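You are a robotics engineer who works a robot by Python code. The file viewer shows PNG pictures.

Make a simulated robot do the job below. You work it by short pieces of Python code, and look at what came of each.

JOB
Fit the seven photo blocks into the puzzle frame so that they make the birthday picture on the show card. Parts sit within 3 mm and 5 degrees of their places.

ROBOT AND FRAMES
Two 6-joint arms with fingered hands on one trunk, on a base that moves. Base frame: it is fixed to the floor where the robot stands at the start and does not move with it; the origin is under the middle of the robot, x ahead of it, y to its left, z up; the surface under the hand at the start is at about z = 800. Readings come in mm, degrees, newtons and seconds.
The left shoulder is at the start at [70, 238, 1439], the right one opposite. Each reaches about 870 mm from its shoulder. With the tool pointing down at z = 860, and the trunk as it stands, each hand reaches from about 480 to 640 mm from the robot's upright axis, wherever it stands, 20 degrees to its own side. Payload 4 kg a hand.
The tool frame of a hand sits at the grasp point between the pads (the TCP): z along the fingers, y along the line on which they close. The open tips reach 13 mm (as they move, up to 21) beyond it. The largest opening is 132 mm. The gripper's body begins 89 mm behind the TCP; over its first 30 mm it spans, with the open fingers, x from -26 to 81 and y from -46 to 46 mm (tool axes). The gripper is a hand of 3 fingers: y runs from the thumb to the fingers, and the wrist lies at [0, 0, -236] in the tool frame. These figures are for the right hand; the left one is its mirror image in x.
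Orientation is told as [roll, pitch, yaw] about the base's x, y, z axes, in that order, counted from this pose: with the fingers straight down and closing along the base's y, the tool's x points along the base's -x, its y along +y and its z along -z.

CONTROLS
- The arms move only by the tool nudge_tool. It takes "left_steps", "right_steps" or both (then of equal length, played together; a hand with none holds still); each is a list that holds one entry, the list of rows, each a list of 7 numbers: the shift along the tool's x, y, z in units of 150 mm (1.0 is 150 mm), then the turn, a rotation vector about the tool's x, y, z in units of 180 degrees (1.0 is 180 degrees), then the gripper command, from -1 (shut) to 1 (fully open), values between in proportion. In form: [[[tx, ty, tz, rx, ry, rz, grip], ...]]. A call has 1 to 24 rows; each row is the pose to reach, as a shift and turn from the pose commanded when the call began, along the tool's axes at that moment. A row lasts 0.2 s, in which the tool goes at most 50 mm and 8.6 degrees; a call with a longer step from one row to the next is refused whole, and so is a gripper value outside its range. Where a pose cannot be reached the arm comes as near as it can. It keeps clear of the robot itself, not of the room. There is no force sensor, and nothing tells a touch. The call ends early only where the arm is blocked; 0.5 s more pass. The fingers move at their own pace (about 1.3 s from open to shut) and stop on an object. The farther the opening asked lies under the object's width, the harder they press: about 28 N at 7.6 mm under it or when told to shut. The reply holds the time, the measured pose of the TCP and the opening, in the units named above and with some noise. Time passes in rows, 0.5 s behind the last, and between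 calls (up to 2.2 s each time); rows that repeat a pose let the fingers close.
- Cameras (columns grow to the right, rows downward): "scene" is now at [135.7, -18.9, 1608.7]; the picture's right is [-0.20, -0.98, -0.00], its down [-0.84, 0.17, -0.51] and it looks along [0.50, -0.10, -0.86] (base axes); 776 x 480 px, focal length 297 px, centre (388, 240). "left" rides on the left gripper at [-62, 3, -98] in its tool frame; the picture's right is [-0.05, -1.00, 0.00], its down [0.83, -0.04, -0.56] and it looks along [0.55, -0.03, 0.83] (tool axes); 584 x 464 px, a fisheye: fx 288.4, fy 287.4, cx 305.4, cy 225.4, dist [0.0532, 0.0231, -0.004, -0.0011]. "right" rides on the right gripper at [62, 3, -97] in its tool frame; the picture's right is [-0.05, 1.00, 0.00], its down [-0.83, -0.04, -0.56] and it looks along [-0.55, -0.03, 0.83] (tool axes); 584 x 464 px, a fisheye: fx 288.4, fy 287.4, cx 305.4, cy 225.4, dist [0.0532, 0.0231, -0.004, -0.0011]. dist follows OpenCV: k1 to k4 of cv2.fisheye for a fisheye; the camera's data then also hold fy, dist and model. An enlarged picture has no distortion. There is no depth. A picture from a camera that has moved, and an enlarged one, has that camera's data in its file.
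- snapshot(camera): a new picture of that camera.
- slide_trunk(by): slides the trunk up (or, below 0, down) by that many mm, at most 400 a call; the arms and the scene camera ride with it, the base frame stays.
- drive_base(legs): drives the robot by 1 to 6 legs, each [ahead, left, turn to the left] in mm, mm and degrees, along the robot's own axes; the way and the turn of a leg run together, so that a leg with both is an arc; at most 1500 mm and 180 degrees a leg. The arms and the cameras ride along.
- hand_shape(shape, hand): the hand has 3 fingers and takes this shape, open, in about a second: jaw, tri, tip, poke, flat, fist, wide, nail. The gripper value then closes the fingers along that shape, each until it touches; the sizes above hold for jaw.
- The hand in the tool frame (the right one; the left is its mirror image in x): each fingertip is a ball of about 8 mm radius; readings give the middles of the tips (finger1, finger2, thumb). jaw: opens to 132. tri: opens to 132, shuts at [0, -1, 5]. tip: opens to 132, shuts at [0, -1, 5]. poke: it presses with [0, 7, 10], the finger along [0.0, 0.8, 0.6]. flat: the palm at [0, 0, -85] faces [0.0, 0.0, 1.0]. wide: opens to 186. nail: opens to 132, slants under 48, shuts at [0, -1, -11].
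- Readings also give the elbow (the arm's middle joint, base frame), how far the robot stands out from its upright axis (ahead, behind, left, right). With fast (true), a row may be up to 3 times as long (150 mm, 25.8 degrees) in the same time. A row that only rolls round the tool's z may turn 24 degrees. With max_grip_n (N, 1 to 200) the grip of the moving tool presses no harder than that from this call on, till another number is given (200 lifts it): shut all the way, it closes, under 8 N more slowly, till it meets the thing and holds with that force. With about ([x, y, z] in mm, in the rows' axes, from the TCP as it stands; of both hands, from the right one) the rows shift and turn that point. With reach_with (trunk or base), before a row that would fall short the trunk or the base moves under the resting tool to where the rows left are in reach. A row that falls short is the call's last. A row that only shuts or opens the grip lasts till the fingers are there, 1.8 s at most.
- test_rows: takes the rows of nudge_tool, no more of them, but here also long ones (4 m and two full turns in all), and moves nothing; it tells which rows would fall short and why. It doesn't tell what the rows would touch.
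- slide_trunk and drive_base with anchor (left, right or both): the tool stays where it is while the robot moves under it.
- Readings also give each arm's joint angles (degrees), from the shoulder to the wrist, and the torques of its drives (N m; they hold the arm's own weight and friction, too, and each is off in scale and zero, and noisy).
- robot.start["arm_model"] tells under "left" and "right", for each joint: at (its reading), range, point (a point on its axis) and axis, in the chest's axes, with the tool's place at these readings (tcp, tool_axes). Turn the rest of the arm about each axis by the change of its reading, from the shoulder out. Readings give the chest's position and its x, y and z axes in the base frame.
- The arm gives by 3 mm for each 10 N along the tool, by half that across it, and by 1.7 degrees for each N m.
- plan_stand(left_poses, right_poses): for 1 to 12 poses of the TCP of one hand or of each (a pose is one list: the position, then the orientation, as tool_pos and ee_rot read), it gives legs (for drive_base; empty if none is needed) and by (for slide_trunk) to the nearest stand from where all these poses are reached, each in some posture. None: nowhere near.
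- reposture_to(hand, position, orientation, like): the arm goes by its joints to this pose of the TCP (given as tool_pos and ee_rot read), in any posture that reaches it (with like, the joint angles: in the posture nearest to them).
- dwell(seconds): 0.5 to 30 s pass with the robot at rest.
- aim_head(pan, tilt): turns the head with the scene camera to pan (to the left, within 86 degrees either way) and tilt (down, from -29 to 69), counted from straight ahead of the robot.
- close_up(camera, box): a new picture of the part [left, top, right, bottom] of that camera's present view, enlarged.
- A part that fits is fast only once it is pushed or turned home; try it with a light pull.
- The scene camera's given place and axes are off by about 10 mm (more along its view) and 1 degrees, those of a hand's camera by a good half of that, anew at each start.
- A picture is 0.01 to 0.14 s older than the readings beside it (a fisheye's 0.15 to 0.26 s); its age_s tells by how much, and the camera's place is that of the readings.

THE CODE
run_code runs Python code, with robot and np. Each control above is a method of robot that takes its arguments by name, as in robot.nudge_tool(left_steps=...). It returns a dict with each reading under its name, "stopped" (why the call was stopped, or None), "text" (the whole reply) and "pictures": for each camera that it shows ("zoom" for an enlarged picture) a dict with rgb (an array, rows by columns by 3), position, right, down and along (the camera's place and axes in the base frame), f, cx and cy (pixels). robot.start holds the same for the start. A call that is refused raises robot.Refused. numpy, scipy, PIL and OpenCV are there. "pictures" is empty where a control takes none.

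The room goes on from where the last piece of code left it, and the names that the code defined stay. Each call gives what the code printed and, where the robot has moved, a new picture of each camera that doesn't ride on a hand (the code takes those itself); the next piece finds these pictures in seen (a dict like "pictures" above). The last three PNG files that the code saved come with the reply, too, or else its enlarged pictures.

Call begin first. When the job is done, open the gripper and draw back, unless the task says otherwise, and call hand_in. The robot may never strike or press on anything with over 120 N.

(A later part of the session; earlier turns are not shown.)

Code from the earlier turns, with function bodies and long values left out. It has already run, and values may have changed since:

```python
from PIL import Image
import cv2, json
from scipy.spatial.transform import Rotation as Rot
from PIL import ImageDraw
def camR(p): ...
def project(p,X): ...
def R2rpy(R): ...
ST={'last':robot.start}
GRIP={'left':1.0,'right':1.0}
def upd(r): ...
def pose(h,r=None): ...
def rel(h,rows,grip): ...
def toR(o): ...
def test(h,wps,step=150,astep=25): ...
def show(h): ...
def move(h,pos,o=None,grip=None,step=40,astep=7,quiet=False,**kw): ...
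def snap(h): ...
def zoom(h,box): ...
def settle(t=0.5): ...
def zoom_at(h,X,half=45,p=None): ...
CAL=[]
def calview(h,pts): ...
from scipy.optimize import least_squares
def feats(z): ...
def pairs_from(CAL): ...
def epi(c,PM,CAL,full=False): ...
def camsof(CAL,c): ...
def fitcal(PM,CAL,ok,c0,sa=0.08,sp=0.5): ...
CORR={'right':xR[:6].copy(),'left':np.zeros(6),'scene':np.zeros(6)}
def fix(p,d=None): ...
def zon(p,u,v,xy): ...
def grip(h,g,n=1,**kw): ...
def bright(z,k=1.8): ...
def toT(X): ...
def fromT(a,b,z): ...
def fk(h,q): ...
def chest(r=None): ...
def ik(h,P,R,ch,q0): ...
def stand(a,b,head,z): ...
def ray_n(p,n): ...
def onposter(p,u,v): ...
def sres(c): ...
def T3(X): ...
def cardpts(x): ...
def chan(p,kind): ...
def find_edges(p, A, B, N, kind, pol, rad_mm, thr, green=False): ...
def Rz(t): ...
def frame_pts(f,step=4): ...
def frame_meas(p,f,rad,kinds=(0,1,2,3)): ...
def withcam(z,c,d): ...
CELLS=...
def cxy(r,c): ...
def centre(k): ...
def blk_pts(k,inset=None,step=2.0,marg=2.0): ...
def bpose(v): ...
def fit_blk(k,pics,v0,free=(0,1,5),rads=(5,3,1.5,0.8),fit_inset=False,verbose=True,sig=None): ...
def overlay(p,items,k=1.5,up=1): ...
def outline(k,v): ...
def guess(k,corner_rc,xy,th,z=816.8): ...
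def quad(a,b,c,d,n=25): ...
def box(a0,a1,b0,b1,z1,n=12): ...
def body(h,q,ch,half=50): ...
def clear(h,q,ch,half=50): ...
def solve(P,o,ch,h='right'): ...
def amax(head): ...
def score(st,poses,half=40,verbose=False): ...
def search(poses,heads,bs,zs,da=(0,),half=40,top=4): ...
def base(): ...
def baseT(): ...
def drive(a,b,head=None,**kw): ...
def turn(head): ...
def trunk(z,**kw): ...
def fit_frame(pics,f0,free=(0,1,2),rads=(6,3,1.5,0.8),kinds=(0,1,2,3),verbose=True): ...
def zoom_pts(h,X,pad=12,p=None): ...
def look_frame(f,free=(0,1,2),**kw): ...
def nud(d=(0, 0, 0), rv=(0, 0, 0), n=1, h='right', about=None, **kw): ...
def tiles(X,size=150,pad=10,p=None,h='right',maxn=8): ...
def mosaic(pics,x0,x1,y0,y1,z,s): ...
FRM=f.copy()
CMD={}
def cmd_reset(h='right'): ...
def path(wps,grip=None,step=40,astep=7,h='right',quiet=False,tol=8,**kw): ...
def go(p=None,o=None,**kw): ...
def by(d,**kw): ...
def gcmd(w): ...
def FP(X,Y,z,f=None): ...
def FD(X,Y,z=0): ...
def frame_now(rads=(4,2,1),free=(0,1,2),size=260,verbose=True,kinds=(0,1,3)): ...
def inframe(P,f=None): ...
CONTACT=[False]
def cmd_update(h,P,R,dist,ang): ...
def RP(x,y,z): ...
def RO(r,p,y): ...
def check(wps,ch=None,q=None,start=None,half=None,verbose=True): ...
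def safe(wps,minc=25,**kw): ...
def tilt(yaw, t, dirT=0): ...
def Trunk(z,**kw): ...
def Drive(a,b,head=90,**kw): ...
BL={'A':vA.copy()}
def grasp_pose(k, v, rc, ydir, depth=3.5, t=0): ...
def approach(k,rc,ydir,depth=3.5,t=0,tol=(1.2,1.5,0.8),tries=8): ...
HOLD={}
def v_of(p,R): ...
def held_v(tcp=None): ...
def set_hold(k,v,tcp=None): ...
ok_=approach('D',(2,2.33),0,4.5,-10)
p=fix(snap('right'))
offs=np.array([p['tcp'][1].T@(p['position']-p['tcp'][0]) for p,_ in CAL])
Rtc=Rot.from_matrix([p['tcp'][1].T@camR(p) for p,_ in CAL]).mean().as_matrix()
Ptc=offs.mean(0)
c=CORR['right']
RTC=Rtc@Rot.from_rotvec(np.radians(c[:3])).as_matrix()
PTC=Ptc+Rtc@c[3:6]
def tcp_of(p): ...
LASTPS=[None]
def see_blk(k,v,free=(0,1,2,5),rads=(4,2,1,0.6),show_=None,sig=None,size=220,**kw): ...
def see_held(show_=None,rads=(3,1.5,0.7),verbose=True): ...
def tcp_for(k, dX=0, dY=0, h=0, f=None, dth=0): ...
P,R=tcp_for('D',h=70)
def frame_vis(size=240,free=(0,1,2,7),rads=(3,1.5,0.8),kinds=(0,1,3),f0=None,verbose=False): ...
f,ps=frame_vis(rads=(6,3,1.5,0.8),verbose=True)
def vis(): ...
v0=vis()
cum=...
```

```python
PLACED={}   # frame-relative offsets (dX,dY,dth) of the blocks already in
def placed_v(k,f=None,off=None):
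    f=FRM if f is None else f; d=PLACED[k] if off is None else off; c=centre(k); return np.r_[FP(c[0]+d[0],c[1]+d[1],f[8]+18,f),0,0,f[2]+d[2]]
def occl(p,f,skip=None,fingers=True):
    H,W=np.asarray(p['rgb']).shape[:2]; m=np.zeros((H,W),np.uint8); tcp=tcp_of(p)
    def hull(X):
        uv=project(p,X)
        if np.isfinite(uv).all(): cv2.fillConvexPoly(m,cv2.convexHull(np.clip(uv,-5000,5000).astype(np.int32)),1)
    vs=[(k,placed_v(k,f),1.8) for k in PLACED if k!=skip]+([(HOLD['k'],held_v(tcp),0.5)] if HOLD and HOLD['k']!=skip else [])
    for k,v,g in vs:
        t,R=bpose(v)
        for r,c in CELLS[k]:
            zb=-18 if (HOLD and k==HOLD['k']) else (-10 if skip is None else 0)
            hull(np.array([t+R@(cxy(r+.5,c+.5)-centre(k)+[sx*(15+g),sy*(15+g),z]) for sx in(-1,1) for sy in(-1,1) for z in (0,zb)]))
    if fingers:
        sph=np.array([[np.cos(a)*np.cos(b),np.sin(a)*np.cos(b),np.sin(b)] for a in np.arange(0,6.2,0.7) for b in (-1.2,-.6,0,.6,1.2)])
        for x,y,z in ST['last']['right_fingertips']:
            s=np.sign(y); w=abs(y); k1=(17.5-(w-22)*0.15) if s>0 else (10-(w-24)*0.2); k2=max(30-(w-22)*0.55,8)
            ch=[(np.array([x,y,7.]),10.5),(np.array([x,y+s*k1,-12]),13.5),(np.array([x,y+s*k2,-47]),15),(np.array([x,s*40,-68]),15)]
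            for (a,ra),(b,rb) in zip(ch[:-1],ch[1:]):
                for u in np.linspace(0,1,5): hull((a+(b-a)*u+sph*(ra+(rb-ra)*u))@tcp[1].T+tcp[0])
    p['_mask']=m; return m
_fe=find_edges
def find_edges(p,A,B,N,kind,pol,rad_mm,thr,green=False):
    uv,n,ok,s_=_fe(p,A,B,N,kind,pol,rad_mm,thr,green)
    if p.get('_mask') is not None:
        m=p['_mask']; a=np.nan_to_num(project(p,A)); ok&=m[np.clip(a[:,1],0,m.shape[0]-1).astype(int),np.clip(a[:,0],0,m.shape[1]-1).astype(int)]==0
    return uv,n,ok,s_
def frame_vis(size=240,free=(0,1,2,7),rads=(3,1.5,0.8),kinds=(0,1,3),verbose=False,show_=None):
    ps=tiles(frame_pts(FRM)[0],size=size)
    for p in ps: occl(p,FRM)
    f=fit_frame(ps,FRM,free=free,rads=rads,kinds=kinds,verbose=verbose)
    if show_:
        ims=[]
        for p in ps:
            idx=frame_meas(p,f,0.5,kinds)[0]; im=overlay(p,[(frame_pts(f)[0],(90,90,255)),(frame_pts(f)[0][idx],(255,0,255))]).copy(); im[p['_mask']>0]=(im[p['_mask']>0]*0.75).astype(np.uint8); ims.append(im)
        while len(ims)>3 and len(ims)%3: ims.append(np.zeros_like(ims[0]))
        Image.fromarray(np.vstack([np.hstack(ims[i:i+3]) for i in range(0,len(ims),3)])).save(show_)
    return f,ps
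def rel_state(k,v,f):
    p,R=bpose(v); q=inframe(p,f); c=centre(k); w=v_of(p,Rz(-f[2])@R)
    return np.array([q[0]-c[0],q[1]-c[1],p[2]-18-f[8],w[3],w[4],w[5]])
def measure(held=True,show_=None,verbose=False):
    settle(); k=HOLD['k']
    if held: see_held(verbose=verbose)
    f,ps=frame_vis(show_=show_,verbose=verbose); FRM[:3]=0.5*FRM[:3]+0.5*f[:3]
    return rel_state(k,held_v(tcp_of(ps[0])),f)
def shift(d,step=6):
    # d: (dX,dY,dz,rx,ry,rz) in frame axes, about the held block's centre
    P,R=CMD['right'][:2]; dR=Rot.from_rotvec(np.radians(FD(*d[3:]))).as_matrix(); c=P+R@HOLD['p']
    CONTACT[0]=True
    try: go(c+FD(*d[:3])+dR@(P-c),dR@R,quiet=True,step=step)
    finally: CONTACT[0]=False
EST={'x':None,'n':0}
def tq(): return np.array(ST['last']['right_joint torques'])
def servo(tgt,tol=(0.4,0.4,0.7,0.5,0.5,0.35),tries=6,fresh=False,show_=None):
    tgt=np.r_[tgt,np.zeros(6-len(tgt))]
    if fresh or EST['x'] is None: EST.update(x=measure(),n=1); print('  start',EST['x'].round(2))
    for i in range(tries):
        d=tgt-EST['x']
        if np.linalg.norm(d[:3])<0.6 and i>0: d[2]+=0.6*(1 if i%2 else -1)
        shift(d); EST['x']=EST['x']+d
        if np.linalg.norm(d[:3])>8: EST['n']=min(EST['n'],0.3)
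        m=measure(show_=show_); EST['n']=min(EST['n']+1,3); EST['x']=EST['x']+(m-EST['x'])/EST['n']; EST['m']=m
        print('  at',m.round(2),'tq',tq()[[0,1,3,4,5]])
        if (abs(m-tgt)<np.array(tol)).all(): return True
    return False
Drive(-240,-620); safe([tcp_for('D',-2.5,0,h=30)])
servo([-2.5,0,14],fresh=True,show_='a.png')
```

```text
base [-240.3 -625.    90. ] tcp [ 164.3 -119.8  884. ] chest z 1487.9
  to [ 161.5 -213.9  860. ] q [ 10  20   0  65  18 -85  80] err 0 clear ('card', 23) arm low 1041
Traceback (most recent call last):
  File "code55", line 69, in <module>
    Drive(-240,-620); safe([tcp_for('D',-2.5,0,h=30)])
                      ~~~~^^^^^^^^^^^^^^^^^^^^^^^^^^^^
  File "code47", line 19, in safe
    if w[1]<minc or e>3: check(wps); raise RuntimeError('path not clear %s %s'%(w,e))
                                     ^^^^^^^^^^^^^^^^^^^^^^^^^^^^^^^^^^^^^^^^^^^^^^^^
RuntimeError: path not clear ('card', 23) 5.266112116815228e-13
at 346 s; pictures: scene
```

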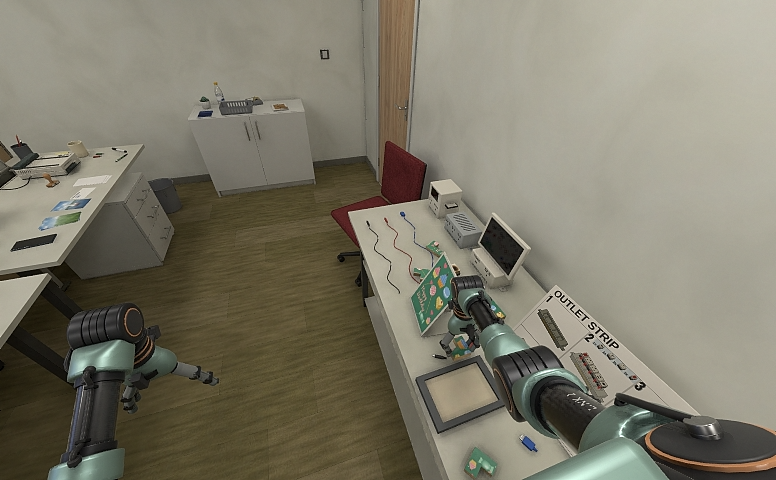

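```python
print(clear('right',ST['last']['right_joint angles'],chest(),38))
safe([tcp_for('D',-2.5,0,h=30)],minc=0)
def Drive(a,b,head=90,minc=40,**kw):
    b0=baseT(); q=ST['last']['right_joint angles']; z=ST['last']['chest position'][2]; half=(ST['last']['right_grip_width'])/2+8
    w=min((clear('right',q,stand(b0[0]+(a-b0[0])*u,b0[1]+(b-b0[1])*u,b0[2]+(head-b0[2])*u,z),half) for u in np.linspace(0,1,30)),key=lambda c:c[1])
    if w[1]<minc and 'anchor' not in kw: raise RuntimeError('drive not clear %s'%(w,))
    drive(a,b,head,**kw); cmd_reset()
def check_card():
    s_=fix(snap('scene')); X=cardpts(CARDX); z=zoom_pts('scene',X,pad=15,p=s_); Image.fromarray(overlay(z,[(np.vstack([np.linspace(X[i],X[(i+1)%4],30) for i in range(4)]),(255,0,255))],k=1.2)).save('b.png')
CARDX=np.array([561.70582832,141.95637908,-0.28253389,0.43352436,156.23461612]); check_card()
servo([-2.5,0,14],fresh=True,show_='a.png')
```

```text
('card', 5)
right t 347.5 [547.9, -236.3, 861.4] [0.5, -9.7, -97.4] w 54.6 q [8.9, 20.0, 0.0, 66.9, 18.3, -86.4, 81.1]
  start [-3.02 -3.21 31.85  0.04  0.14 -0.3 ]
  at [-2.15  0.78 12.47 -0.13  0.18  0.12] tq [ 8.54  6.06  5.26 -0.05 -0.24]
  at [-2.95  0.83 13.24 -0.01  0.11 -0.02] tq [ 8.78  5.23  5.23 -0.02 -0.3 ]
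  at [-2.17  0.87 13.01 -0.2   0.17  0.12] tq [ 8.73  6.22  5.94 -0.14 -0.23]
  at [-2.69 -0.01 13.94  0.15 -0.14  0.17] tq [ 9.06  5.15  5.39 -0.14 -0.25]
at 353 s; pictures: scene, b.png, a.png
```

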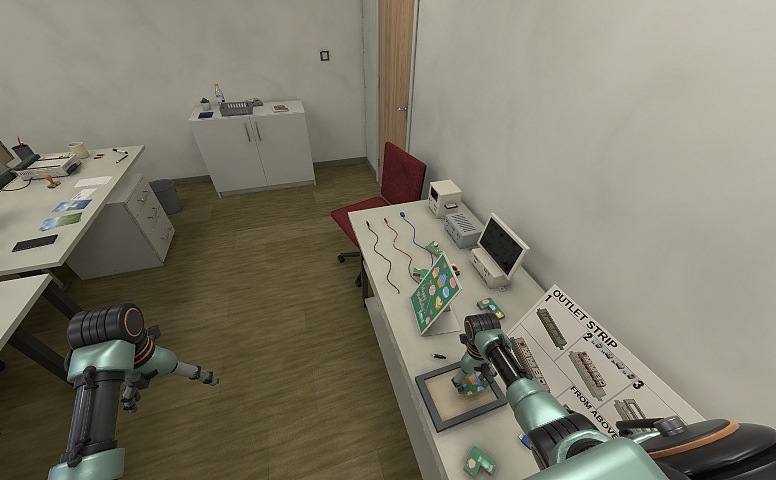

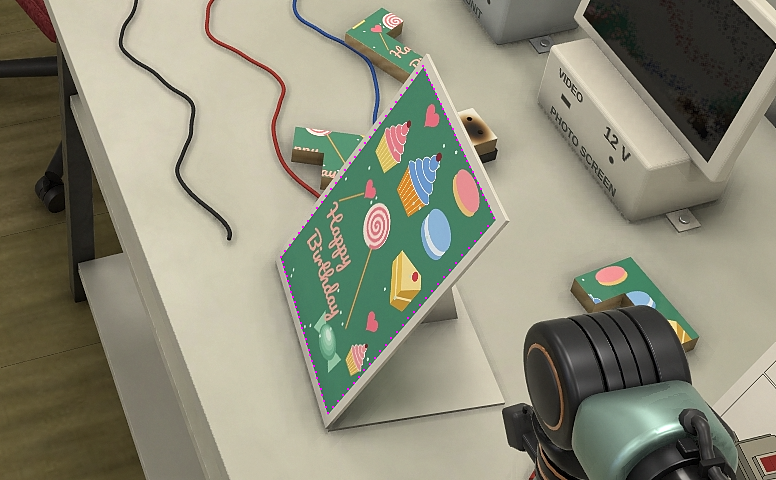

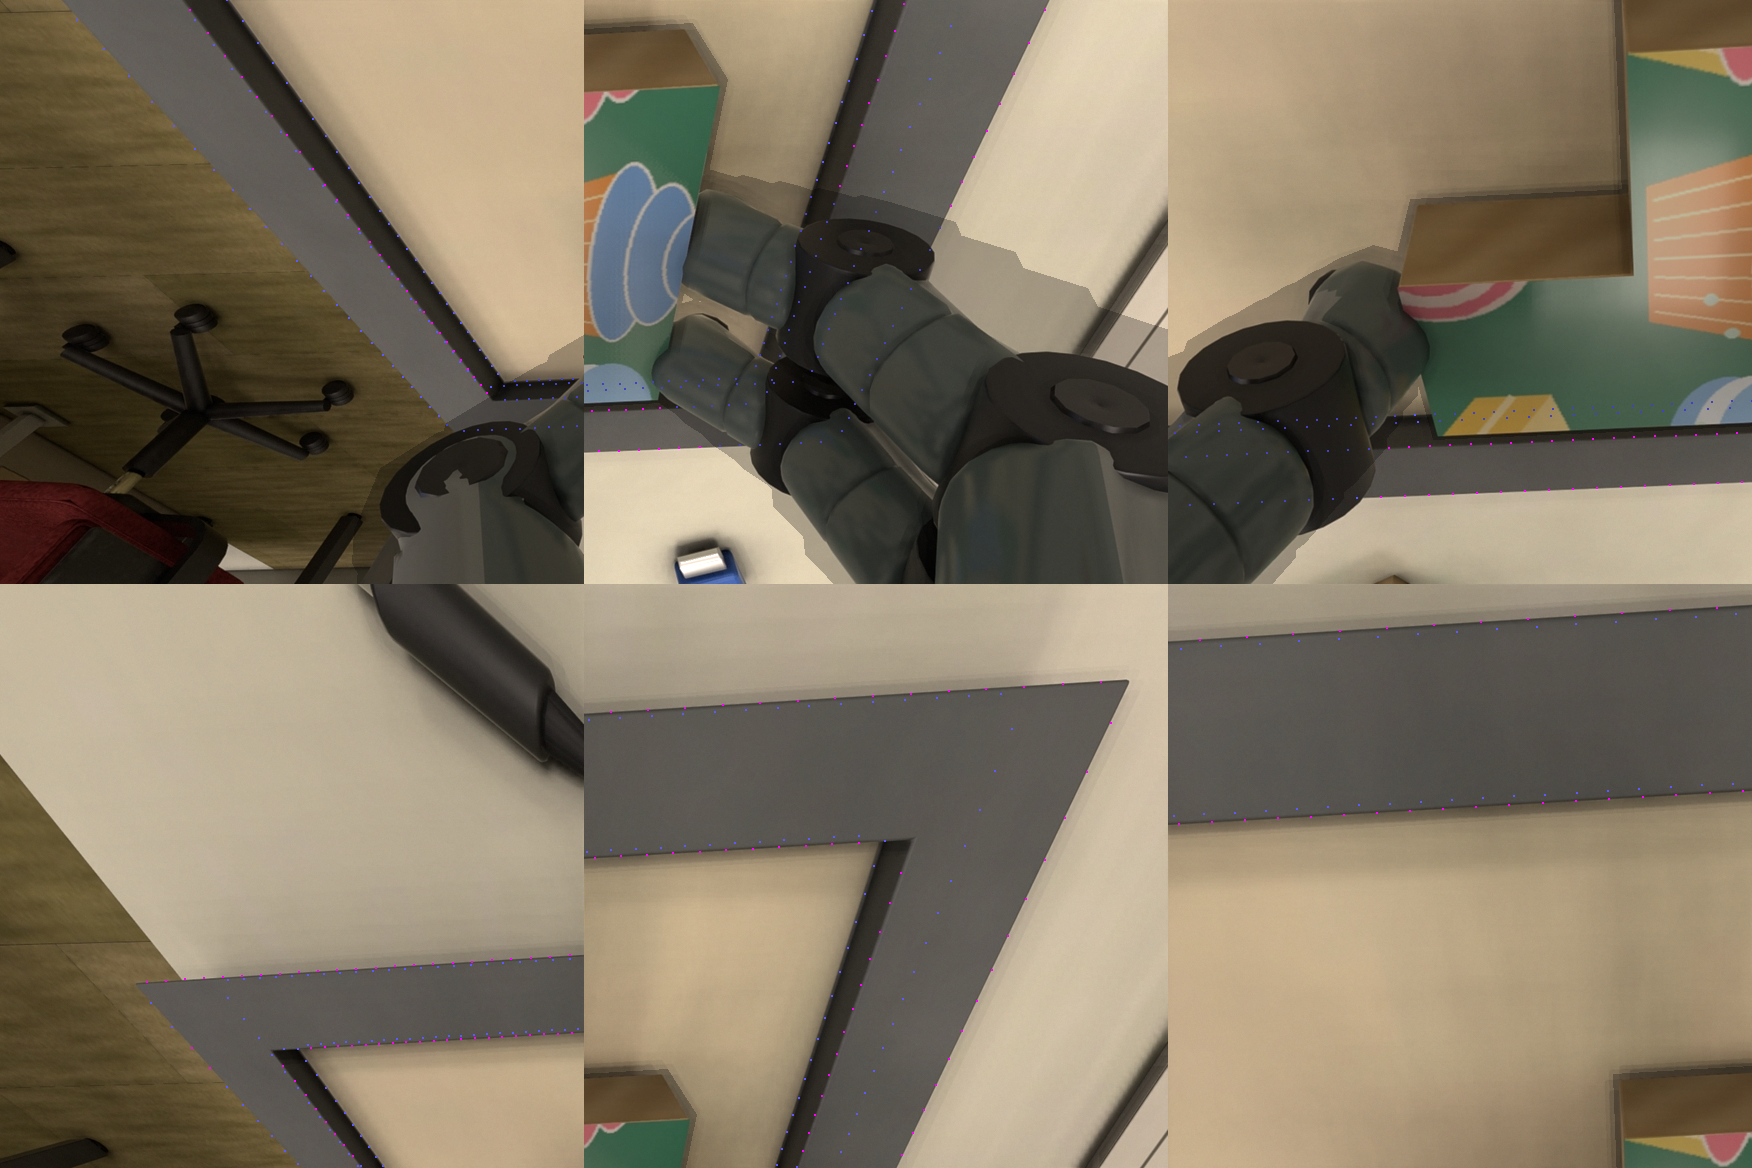

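```python
servo([-2.5,0,0.8],tol=(0.6,0.5,0.7,0.7,0.7,0.4))
def release(w,off):
    k=HOLD['k']; grip('right',gcmd(w),n=2); PLACED[k]=np.array(off,float); HOLD.clear(); EST['x']=None; print('open',ST['last']['right_grip_width'])
release(70,EST['m'][[0,1,5]])
by([0,0,30],step=10)
def survey(name='a.png',yaw=None,X=0,verbose=True):
    grip('right',1) if GRIP['right']<0.9 else None
    safe([(FP(X,-15,935),[0,0,FRM[2]-90])],quiet=True); settle()
    f,ps=frame_vis(size=130,verbose=verbose,rads=(5,3,1.5,0.8)); FRM[:3]=f[:3]
    for k in PLACED:
        for p in ps: occl(p,f,skip=k)
        try:
            v=fit_blk(k,ps,placed_v(k,f),free=(0,1,2,5),rads=(2.5,1.2,0.6),verbose=False); s=rel_state(k,v,f); print('  ',k,s[[0,1,2,5]].round(2)); PLACED[k]=s[[0,1,5]]
        except Exception as ex: print(k,'no fit',ex)
    fr_view(ps,f,name); return f,ps
def fr_view(ps,f,name,s=5,z=None,k=1.4,lines=True):
    z=f[8]+18 if z is None else z; Xs=105-(np.arange(210*s)+.5)/s; Ys=75-(np.arange(150*s)+.5)/s
    G=np.stack(np.broadcast_arrays(Xs[:,None],Ys[None,:],np.zeros((1,1))),-1)@Rz(f[2]).T+[f[0],f[1],z]; M=np.zeros(G.shape,np.uint8)
    for p in ps:
        uv=np.nan_to_num(project(p,G),nan=-10).astype(np.float32); H,W=np.asarray(p['rgb']).shape[:2]
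        im=cv2.remap(bright(p,k),uv[...,0]-.5,uv[...,1]-.5,cv2.INTER_CUBIC); m=(uv[...,0]>2)&(uv[...,0]<W-2)&(uv[...,1]>2)&(uv[...,1]<H-2); M[m]=im[m]
    I=Image.fromarray(M); d=ImageDraw.Draw(I)
    if lines:
        for r in range(7):
            for c in range(5):
                x,y=(15+30*c)*s,(15+30*r)*s; d.line([(x-5,y),(x+5,y)],fill=(255,0,255)); d.line([(x,y-5),(x,y+5)],fill=(255,0,255))
    if name: I.save(name)
    return np.asarray(I)
f,ps=survey()
```

```text
at [-2.19  0.92  0.32  0.01  0.02  0.21] tq [ 8.54  5.28  5.46  0.06 -0.2 ]
  at [-2.33  1.09  0.31 -0.   -0.01  0.19] tq [ 8.84  5.2   5.32  0.03 -0.19]
  at [-2.81  0.24  0.32 -0.   -0.03 -0.33] tq [ 8.41  5.48  5.34 -0.06 -0.28]
open 68.9
right t 358.8 [548.2, -235.8, 861.5] [0.6, -9.3, -97.3] w 68.9 q [9.0, 19.9, 0.0, 66.7, 18.1, -86.1, 81.1]
frame [ 522.59 -220.13   -6.94  819.54] n 267 med 0.051 inl 1.0
   D [-3.01  0.24  0.54 -0.3 ]
at 362 s; pictures: scene, a.png
```

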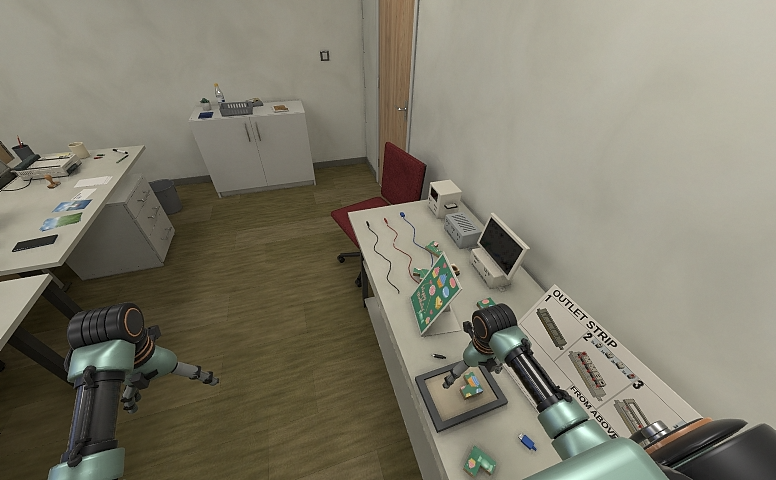

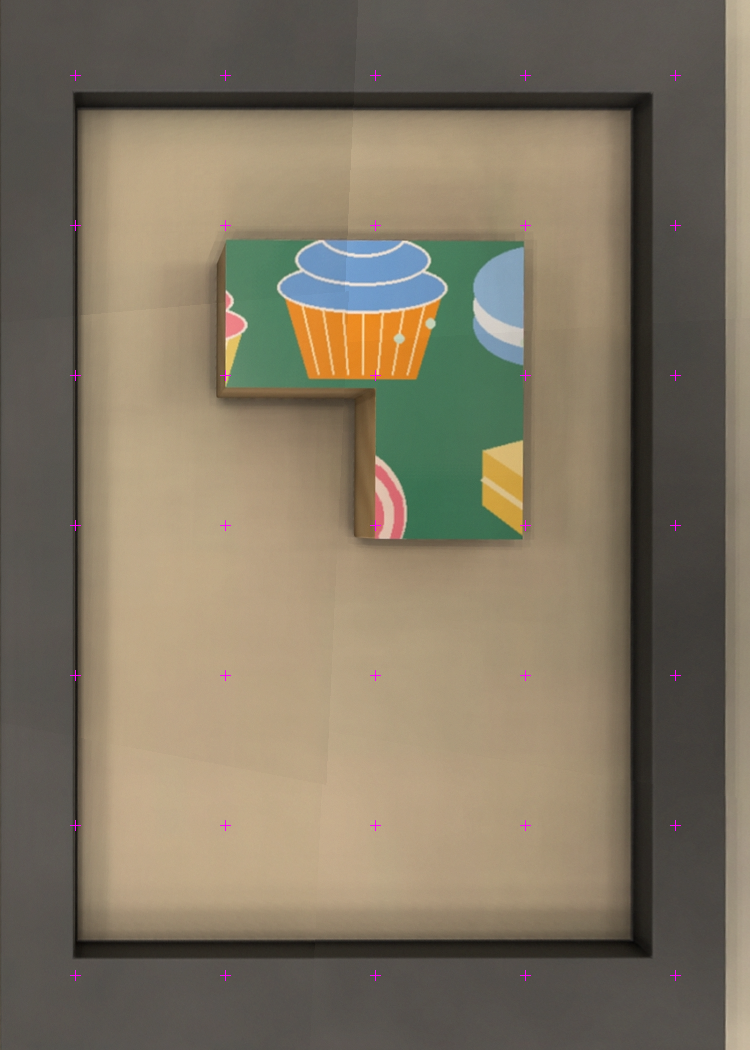

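```python
def approach(k,rc,ydir,depth=3.0,t=0,tol=(1.0,1.5,0.6),tries=8):
    P,R=grasp_pose(k,BL[k],rc,ydir,depth,t); go(P+[0,0,8],R,step=15,quiet=True); go(P,R,step=5,quiet=True)
    for i in range(tries):
        settle(); v=see_blk(k,BL[k],verbose=False,rads=(3,1.5,0.7)); P,R=grasp_pose(k,v,rc,ydir,depth,t); Pm,Rm=tcp_of(LASTPS[0][0])
        e=Rm.T@(P-Pm); ea=np.degrees(Rot.from_matrix(R@Rm.T).as_rotvec()); print('  err in tool axes',e.round(2),ea.round(2)); BL[k]=v
        if (abs(e)<np.array(tol)).all() and abs(ea).max()<1.0: set_hold(k,v,(Pm,Rm)); return True
        d=Rm@e*0.8
        if np.linalg.norm(d)<0.7: d*=0.7/np.linalg.norm(d)
        CONTACT[0]=True; go(CMD['right'][0]+d,Rot.from_rotvec(np.radians(ea)*0.7).as_matrix()@CMD['right'][1],quiet=True); CONTACT[0]=False
    return False
def close_on(w,N=12,show_='b.png'):
    grip('right',gcmd(w+6)); r=grip('right',-1,n=3,max_grip_n=N); settle(); print('width',r['right_grip_width'],r['right_fingertips']); see_held(show_)
grip('right',gcmd(76)); safe([(fromT(150,-230,915),[0,0,0])])
Drive(-230,-860)
Pg_,Rg=grasp_pose('C',BL['C'],(0.62,1.0),90,3.0); print(R2rpy(Rg))
wps=[(fromT(260,-560,915),[0,0,0]),(fromT(340,-645,910),[0,0,10]),(fromT(440,-645,890),Rg),(Pg_+[0,0,45],Rg)]
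w,e,q=check(wps); check([(Pg_,Rg)],q=q,start=wps[-1])
ch=chest(); check([(Pg_,Rg)],(ch[0]-[0,0,40],ch[1]),q=q,start=wps[-1])
```

```text
right t 368.0 [531.4, -249.8, 913.7] [0.2, 0.1, 0.4] w 75.9 q [-4.9, 26.3, 0.0, 91.5, 26.3, -86.2, -8.3]
base [-230.2 -857.1   89.9] tcp [ 160.3 -469.6  914. ] chest z 1486.4
[ 0.          0.         19.58545058]
  to [ 260. -560.  915.] q [-24  50   0  93  49 -69  -6] err 0 clear ('strip', 68) arm low 1099
  to [ 340. -645.  910.] q [-45  67   0  88  69 -45 -21] err 0 clear ('poster', 71) arm low 1094
  to [ 440. -645.  890.] q [-25  58   0  59  76 -53 -62] err 0 clear ('poster', 46) arm low 1074
  to [ 471.1 -630.8  865. ] q [ -4  51   0  35  68 -57 -78] err 0 clear ('poster', 42) arm low 1049
  to [ 471.1 -630.8  820. ] q [ 13  45   0  11  63 -48 -92] err 11 clear ('poster', 49) arm low 1010
  to [ 471.1 -630.8  820. ] q [ -1  50   0  32  68 -56 -80] err 0 clear ('poster', 49) arm low 1004
at 370 s; pictures: scene
```

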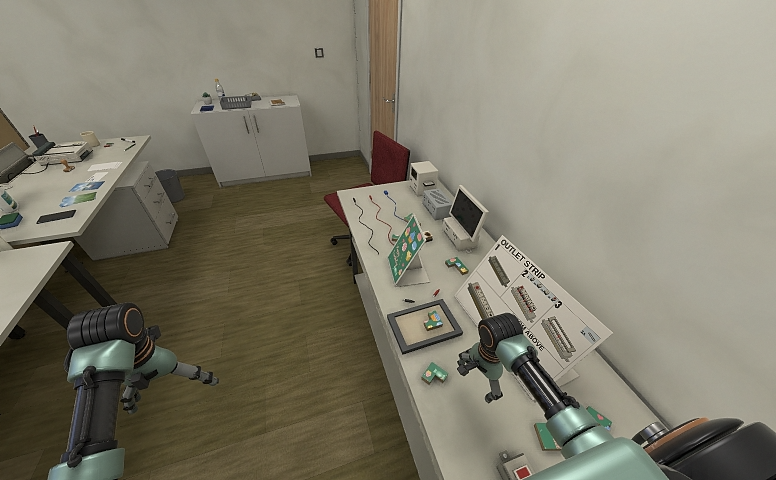

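```python
safe([(fromT(260,-560,915),[0,0,0]),(fromT(340,-645,910),[0,0,10]),(fromT(440,-645,905),Rg),(Pg_+[0,0,92],Rg)])
Trunk(1432); settle(); BL['C']=see_blk('C',BL['C'],rads=(6,3,1.5,0.7))
ok_=approach('C',(0.62,1.0),90,3.0)
p=fix(snap('right')); Image.fromarray(overlay(p,[(outline('C',BL['C']),(255,0,255))],up=2)).save('a.png')
if ok_:
    close_on(60); by([0,0,25],step=10); settle(); see_held('b.png')
```

```text
right t 373.1 [791.1, -697.3, 910.3] [0.1, 0.4, 19.5] w 75.8 q [-20.4, 60.5, 0.0, 53.2, 79.1, -56.4, -67.2]
chest [65.6, -813.9, 1431.5] tcp [ 471.  -631.8  856. ]
fit C [ 783.14 -692.53  818.15    0.      0.     19.57    0.27] n 88 of 112 med 0.022 inl 1.0
  err in tool axes [-1.09  1.03 -0.12] [-0.11  0.33 -0.25]
  err in tool axes [-0.18  0.64  0.34] [ 0.09 -0.06  0.1 ]
width 54.2 [[12.5, 34.7, 4.7], [-12.0, 34.8, 5.6], [0.5, -35.5, 3.1]]
fit C [ 784.17 -692.51  818.75   -0.08   -0.12   19.73    0.27] n 77 of 112 med 0.022 inl 0.99
  in hand: moved [ 0.03 -1.17  0.07] [ 0.09 -0.14 -0.05] p [6.25 4.46 4.11]
right t 382.1 [791.5, -694.7, 847.0] [-0.1, 0.0, 19.7] w 54.3 q [-18.4, 58.8, 0.0, 51.5, 77.0, -56.4, -68.1]
fit C [ 785.25 -694.57  842.33   -0.07   -0.31   19.63    0.27] n 77 of 112 med 0.02 inl 0.99
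  in hand: moved [-0.07 -0.05  0.13] [-0.02 -0.27 -0.  ] p [6.18 4.42 4.25]
at 383 s; pictures: scene, a.png, b.png
```

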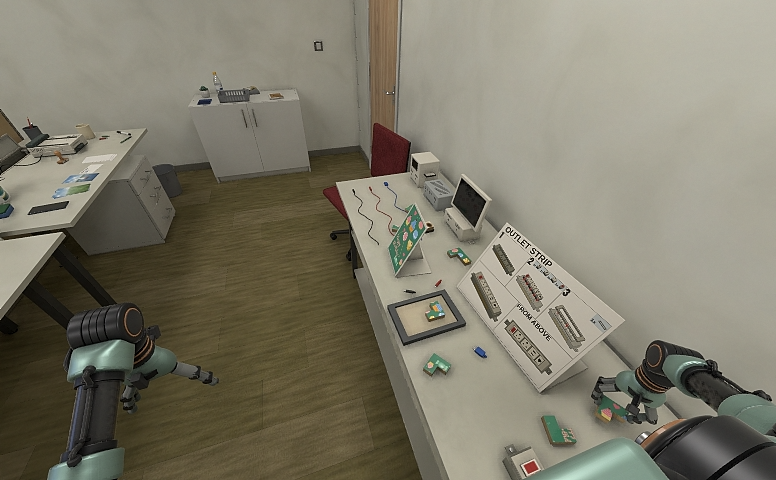

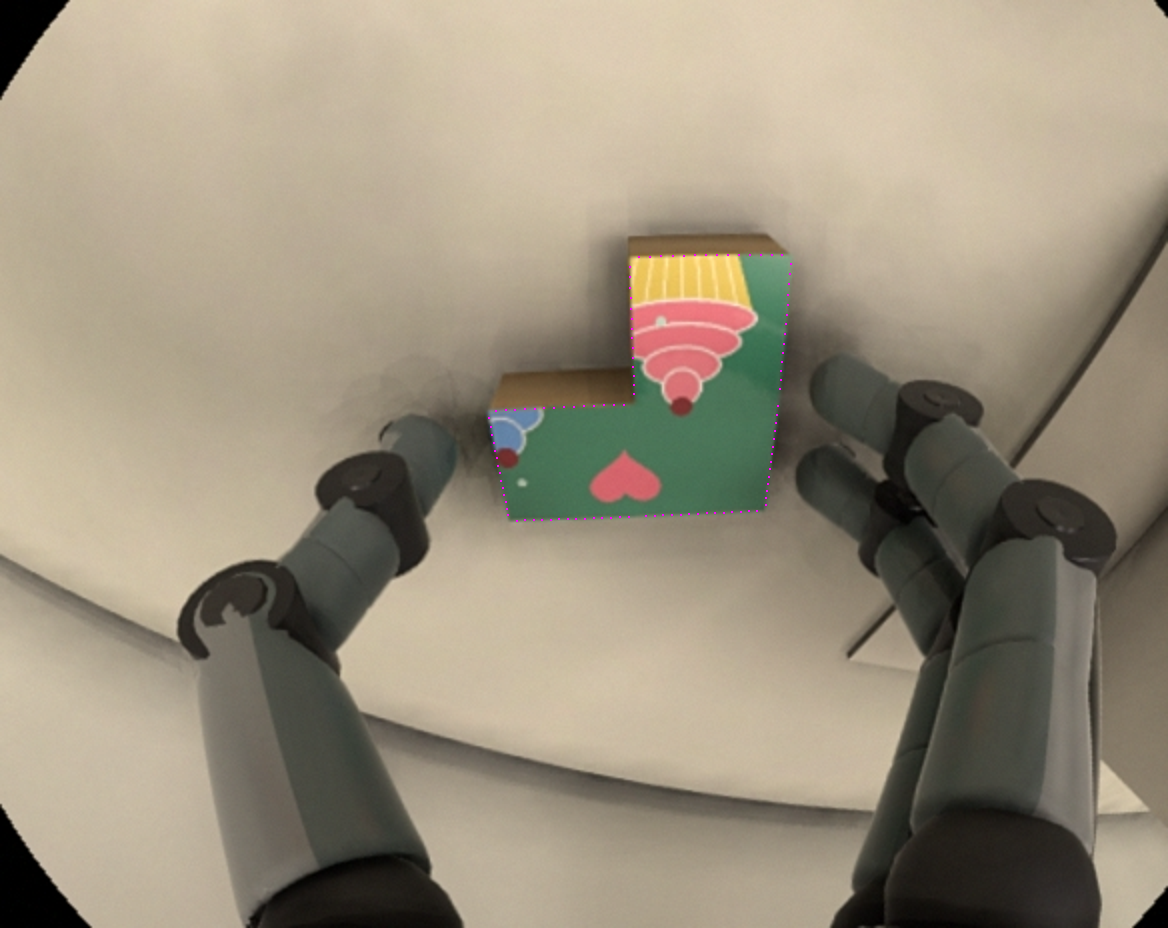

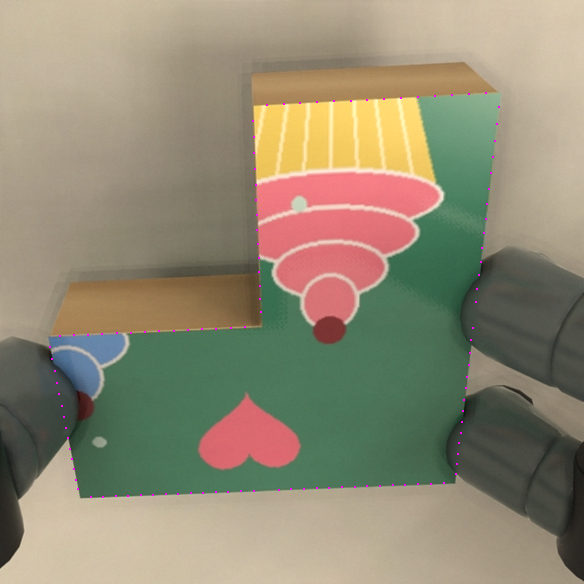

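```python
Trunk(1488); safe([(fromT(440,-645,905),None),(fromT(340,-645,910),[0,0,10]),(fromT(260,-560,915),[0,0,0]),(fromT(160,-470,915),[0,0,-7])])
Drive(-240,-640); settle(); see_held()
f,ps=frame_vis(rads=(6,3,1.5,0.8),verbose=True); FRM[:3]=f[:3]
safe([tcp_for('C',1,3,h=40)]); check([tcp_for('C',0,0,h=3)])
servo([1,3,23],tol=(0.7,0.7,1,0.5,0.5,0.4),fresh=True,show_='a.png')
```

```text
chest [65.1, -812.6, 1488.6] tcp [ 470.7 -632.1  903. ]
right t 387.0 [506.3, -489.7, 917.0] [-0.1, 0.2, -6.9] w 54.2 q [-5.4, 26.4, 0.0, 92.0, 26.4, -86.2, -0.9]
base [-240.6 -643.8   89.8] tcp [ 149.  -255.3  916. ] chest z 1489.2
fit C [ 524.62 -269.46  912.75   -0.06   -0.52   -6.68    0.27] n 73 of 112 med 0.017 inl 1.0
  in hand: moved [-0.28 -0.15  0.13] [-0.03 -0.06 -0.01] p [5.9  4.27 4.38]
numpy/_core/fromnumeric.py:3860: RuntimeWarning: Mean of empty slice.
  return _methods._mean(a, axis=axis, dtype=dtype,
numpy/_core/_methods.py:144: RuntimeWarning: invalid value encountered in scalar divide
  ret = ret.dtype.type(ret / rcount)
code32:13: RuntimeWarning: Mean of empty slice.
  if verbose: print('frame',f[[0,1,2,7]].round(2),'n',len(r),'med',np.median(abs(r)).round(3),'inl',(abs(r)<0.3).mean().round(2))
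frame [  87.99 -167.98   -7.05  820.07] n 0 med nan inl nan
  to [-232.2 -180.1  873. ] q [ 20 -22   0  51 -17 -75  12] err 20 clear ('card', 187) arm low 1050
Traceback (most recent call last):
  File "code60", line 5, in <module>
    safe([tcp_for('C',1,3,h=40)]); check([tcp_for('C',0,0,h=3)])
    ~~~~^^^^^^^^^^^^^^^^^^^^^^^^^
  File "code47", line 19, in safe
    if w[1]<minc or e>3: check(wps); raise RuntimeError('path not clear %s %s'%(w,e))
                                     ^^^^^^^^^^^^^^^^^^^^^^^^^^^^^^^^^^^^^^^^^^^^^^^^
RuntimeError: path not clear ('card', 187) 20.102173820125795
at 390 s; pictures: scene, 986_zoom.png, 987_zoom.png, 988_zoom.png
```

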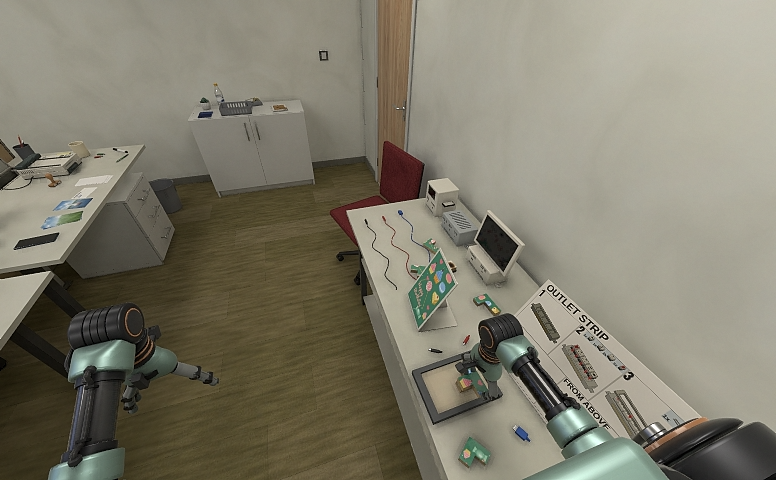

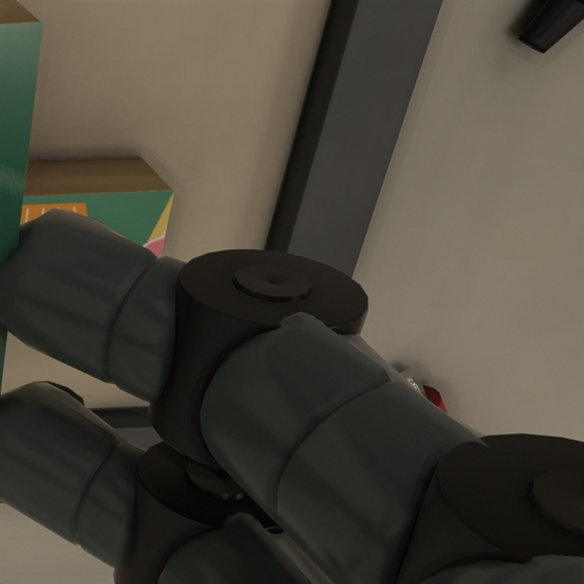

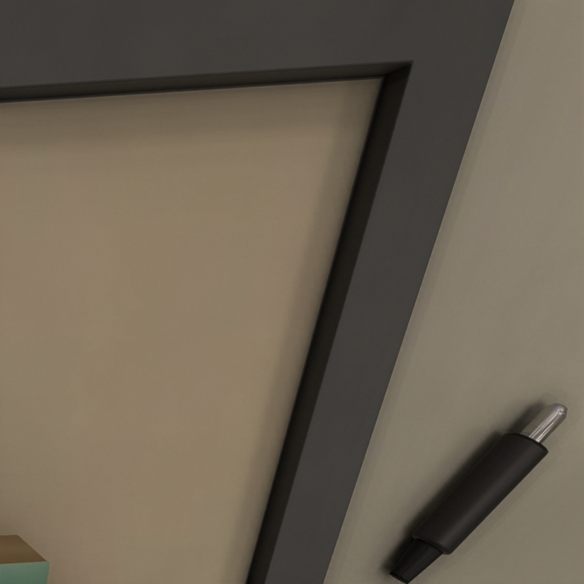

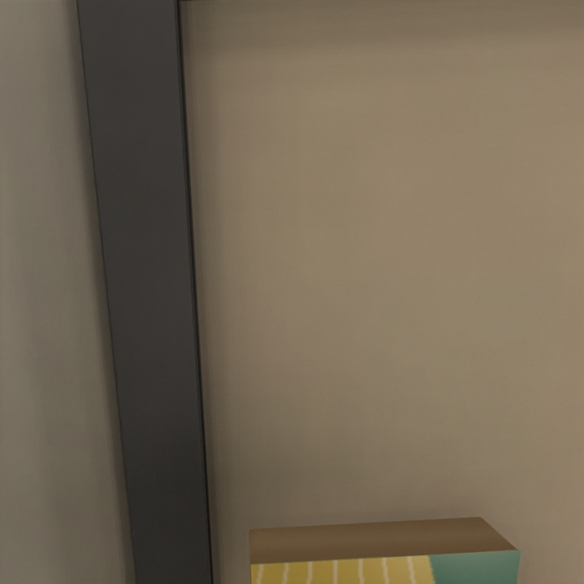

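```python
FRM[:3]=[522.4,-220.4,-6.95]
def frame_meas(p,f,rad,kinds=(0,1,2,3)):
    P,T,N,K=frame_pts(f); d=p['position']-P; side=(d*N).sum(1)/d[:,2]
    pxmm=np.linalg.norm(project(p,P+N*0.1)-project(p,P),axis=1)*10; band=-side*8*pxmm
    pol=np.zeros(len(P))
    pol[(K==0)&(side>0.01)]=-1
    pol[(K==0)&(band>5)]=+1
    pol[(K==2)&(band>1)&(band<=5)]=-1
    pol[(K==1)&(side<-0.01)]=+1
    pol[(K==3)&(side>0.2)]=+1
    uv=project(p,P); H,W=np.asarray(p['rgb']).shape[:2]
    m=(pol!=0)&np.isin(K,tuple(kinds)+(2,))&(uv[:,0]>4)&(uv[:,0]<W-4)&(uv[:,1]>4)&(uv[:,1]<H-4); idx=np.where(m)[0]
    if len(idx)==0: return idx,np.zeros((0,2)),np.zeros((0,2)),np.zeros(0)
    uv,n,ok,sc_=find_edges(p,P[m],T[m],N[m],'lum',pol[m],rad,1.3)
    return idx[ok],uv[ok],n[ok],sc_[ok]
FQ={}
def fit_frame(pics,f0,free=(0,1,2,7),rads=(3,1.5,0.8),kinds=(0,1,3),verbose=True):
    f=np.array(f0,float); free=list(free); y0=f[free].copy(); sig=np.array([{0:3,1:3,2:1,7:1.5}[i] for i in free])
    def mk(y):
        g=f.copy(); g[[i for i in free if i<3]]=y[:sum(i<3 for i in free)]
        if 7 in free: g[7:10]+=y[-1]-f[7]
        return g
    for rad in rads:
        ms=[frame_meas(p,f,rad,kinds) for p in pics]
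        def res(y):
            P=frame_pts(mk(y))[0]; return np.concatenate([((project(p,P[i])-uv)*n).sum(1)/s_ for p,(i,uv,n,s_) in zip(pics,ms) if len(i)]+[0.1*(y-y0)/sig])
        s=least_squares(res,f[free],loss='cauchy',f_scale=max(0.12,rad/6)); r=res(s.x); f=mk(s.x)
    sd=0.25*np.sqrt(np.diag(np.linalg.inv(s.jac.T@s.jac+1e-9*np.eye(len(free))))); FQ.update(sd=sd,n=len(r),inl=(abs(r)<0.3).mean())
    if verbose or sd.max()>0.3 or FQ['inl']<0.7: print('frame',f[[0,1,2,7]].round(2),'n',len(r),'med',np.median(abs(r)).round(3),'inl',FQ['inl'].round(2),'sd',sd.round(2))
    if sd.max()>1.0 or FQ['inl']<0.45 or np.hypot(*(f-f0)[:2])>8: raise RuntimeError('frame fit unsure')
    return f
f,ps=frame_vis(rads=(4,2,1),verbose=True,show_='a.png')
safe([tcp_for('C',1,3,h=40)]); check([tcp_for('C',0,0,h=3)])
servo([1,3,23],tol=(0.7,0.7,1,0.5,0.5,0.4),fresh=True,show_='b.png')
```

```text
frame [ 521.27 -220.71   -7.03  819.02] n 148 med 0.077 inl 0.82 sd [0.06 0.05 0.05 0.1 ]
right t 391.5 [596.2, -195.2, 873.0] [0.0, 0.6, -7.1] w 54.2 q [17.1, 23.4, 0.0, 55.9, 23.7, -75.6, -15.1]
  to [ 204.2 -169.9  836. ] q [ 23  21   0  40  22 -66 -19] err 0 clear ('poster', 81) arm low 1020
  start [ 0.57  3.65 40.3   0.02  0.02  0.  ]
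  at [ 2.48  4.57 23.95 -0.01  0.04  0.  ] tq [10.14  6.4   5.45 -0.02 -0.12]
  at [ 1.07  3.22 23.07  0.01  0.06  0.01] tq [10.02  7.    5.2   0.02 -0.08]
at 395 s; pictures: scene, a.png, b.png
```

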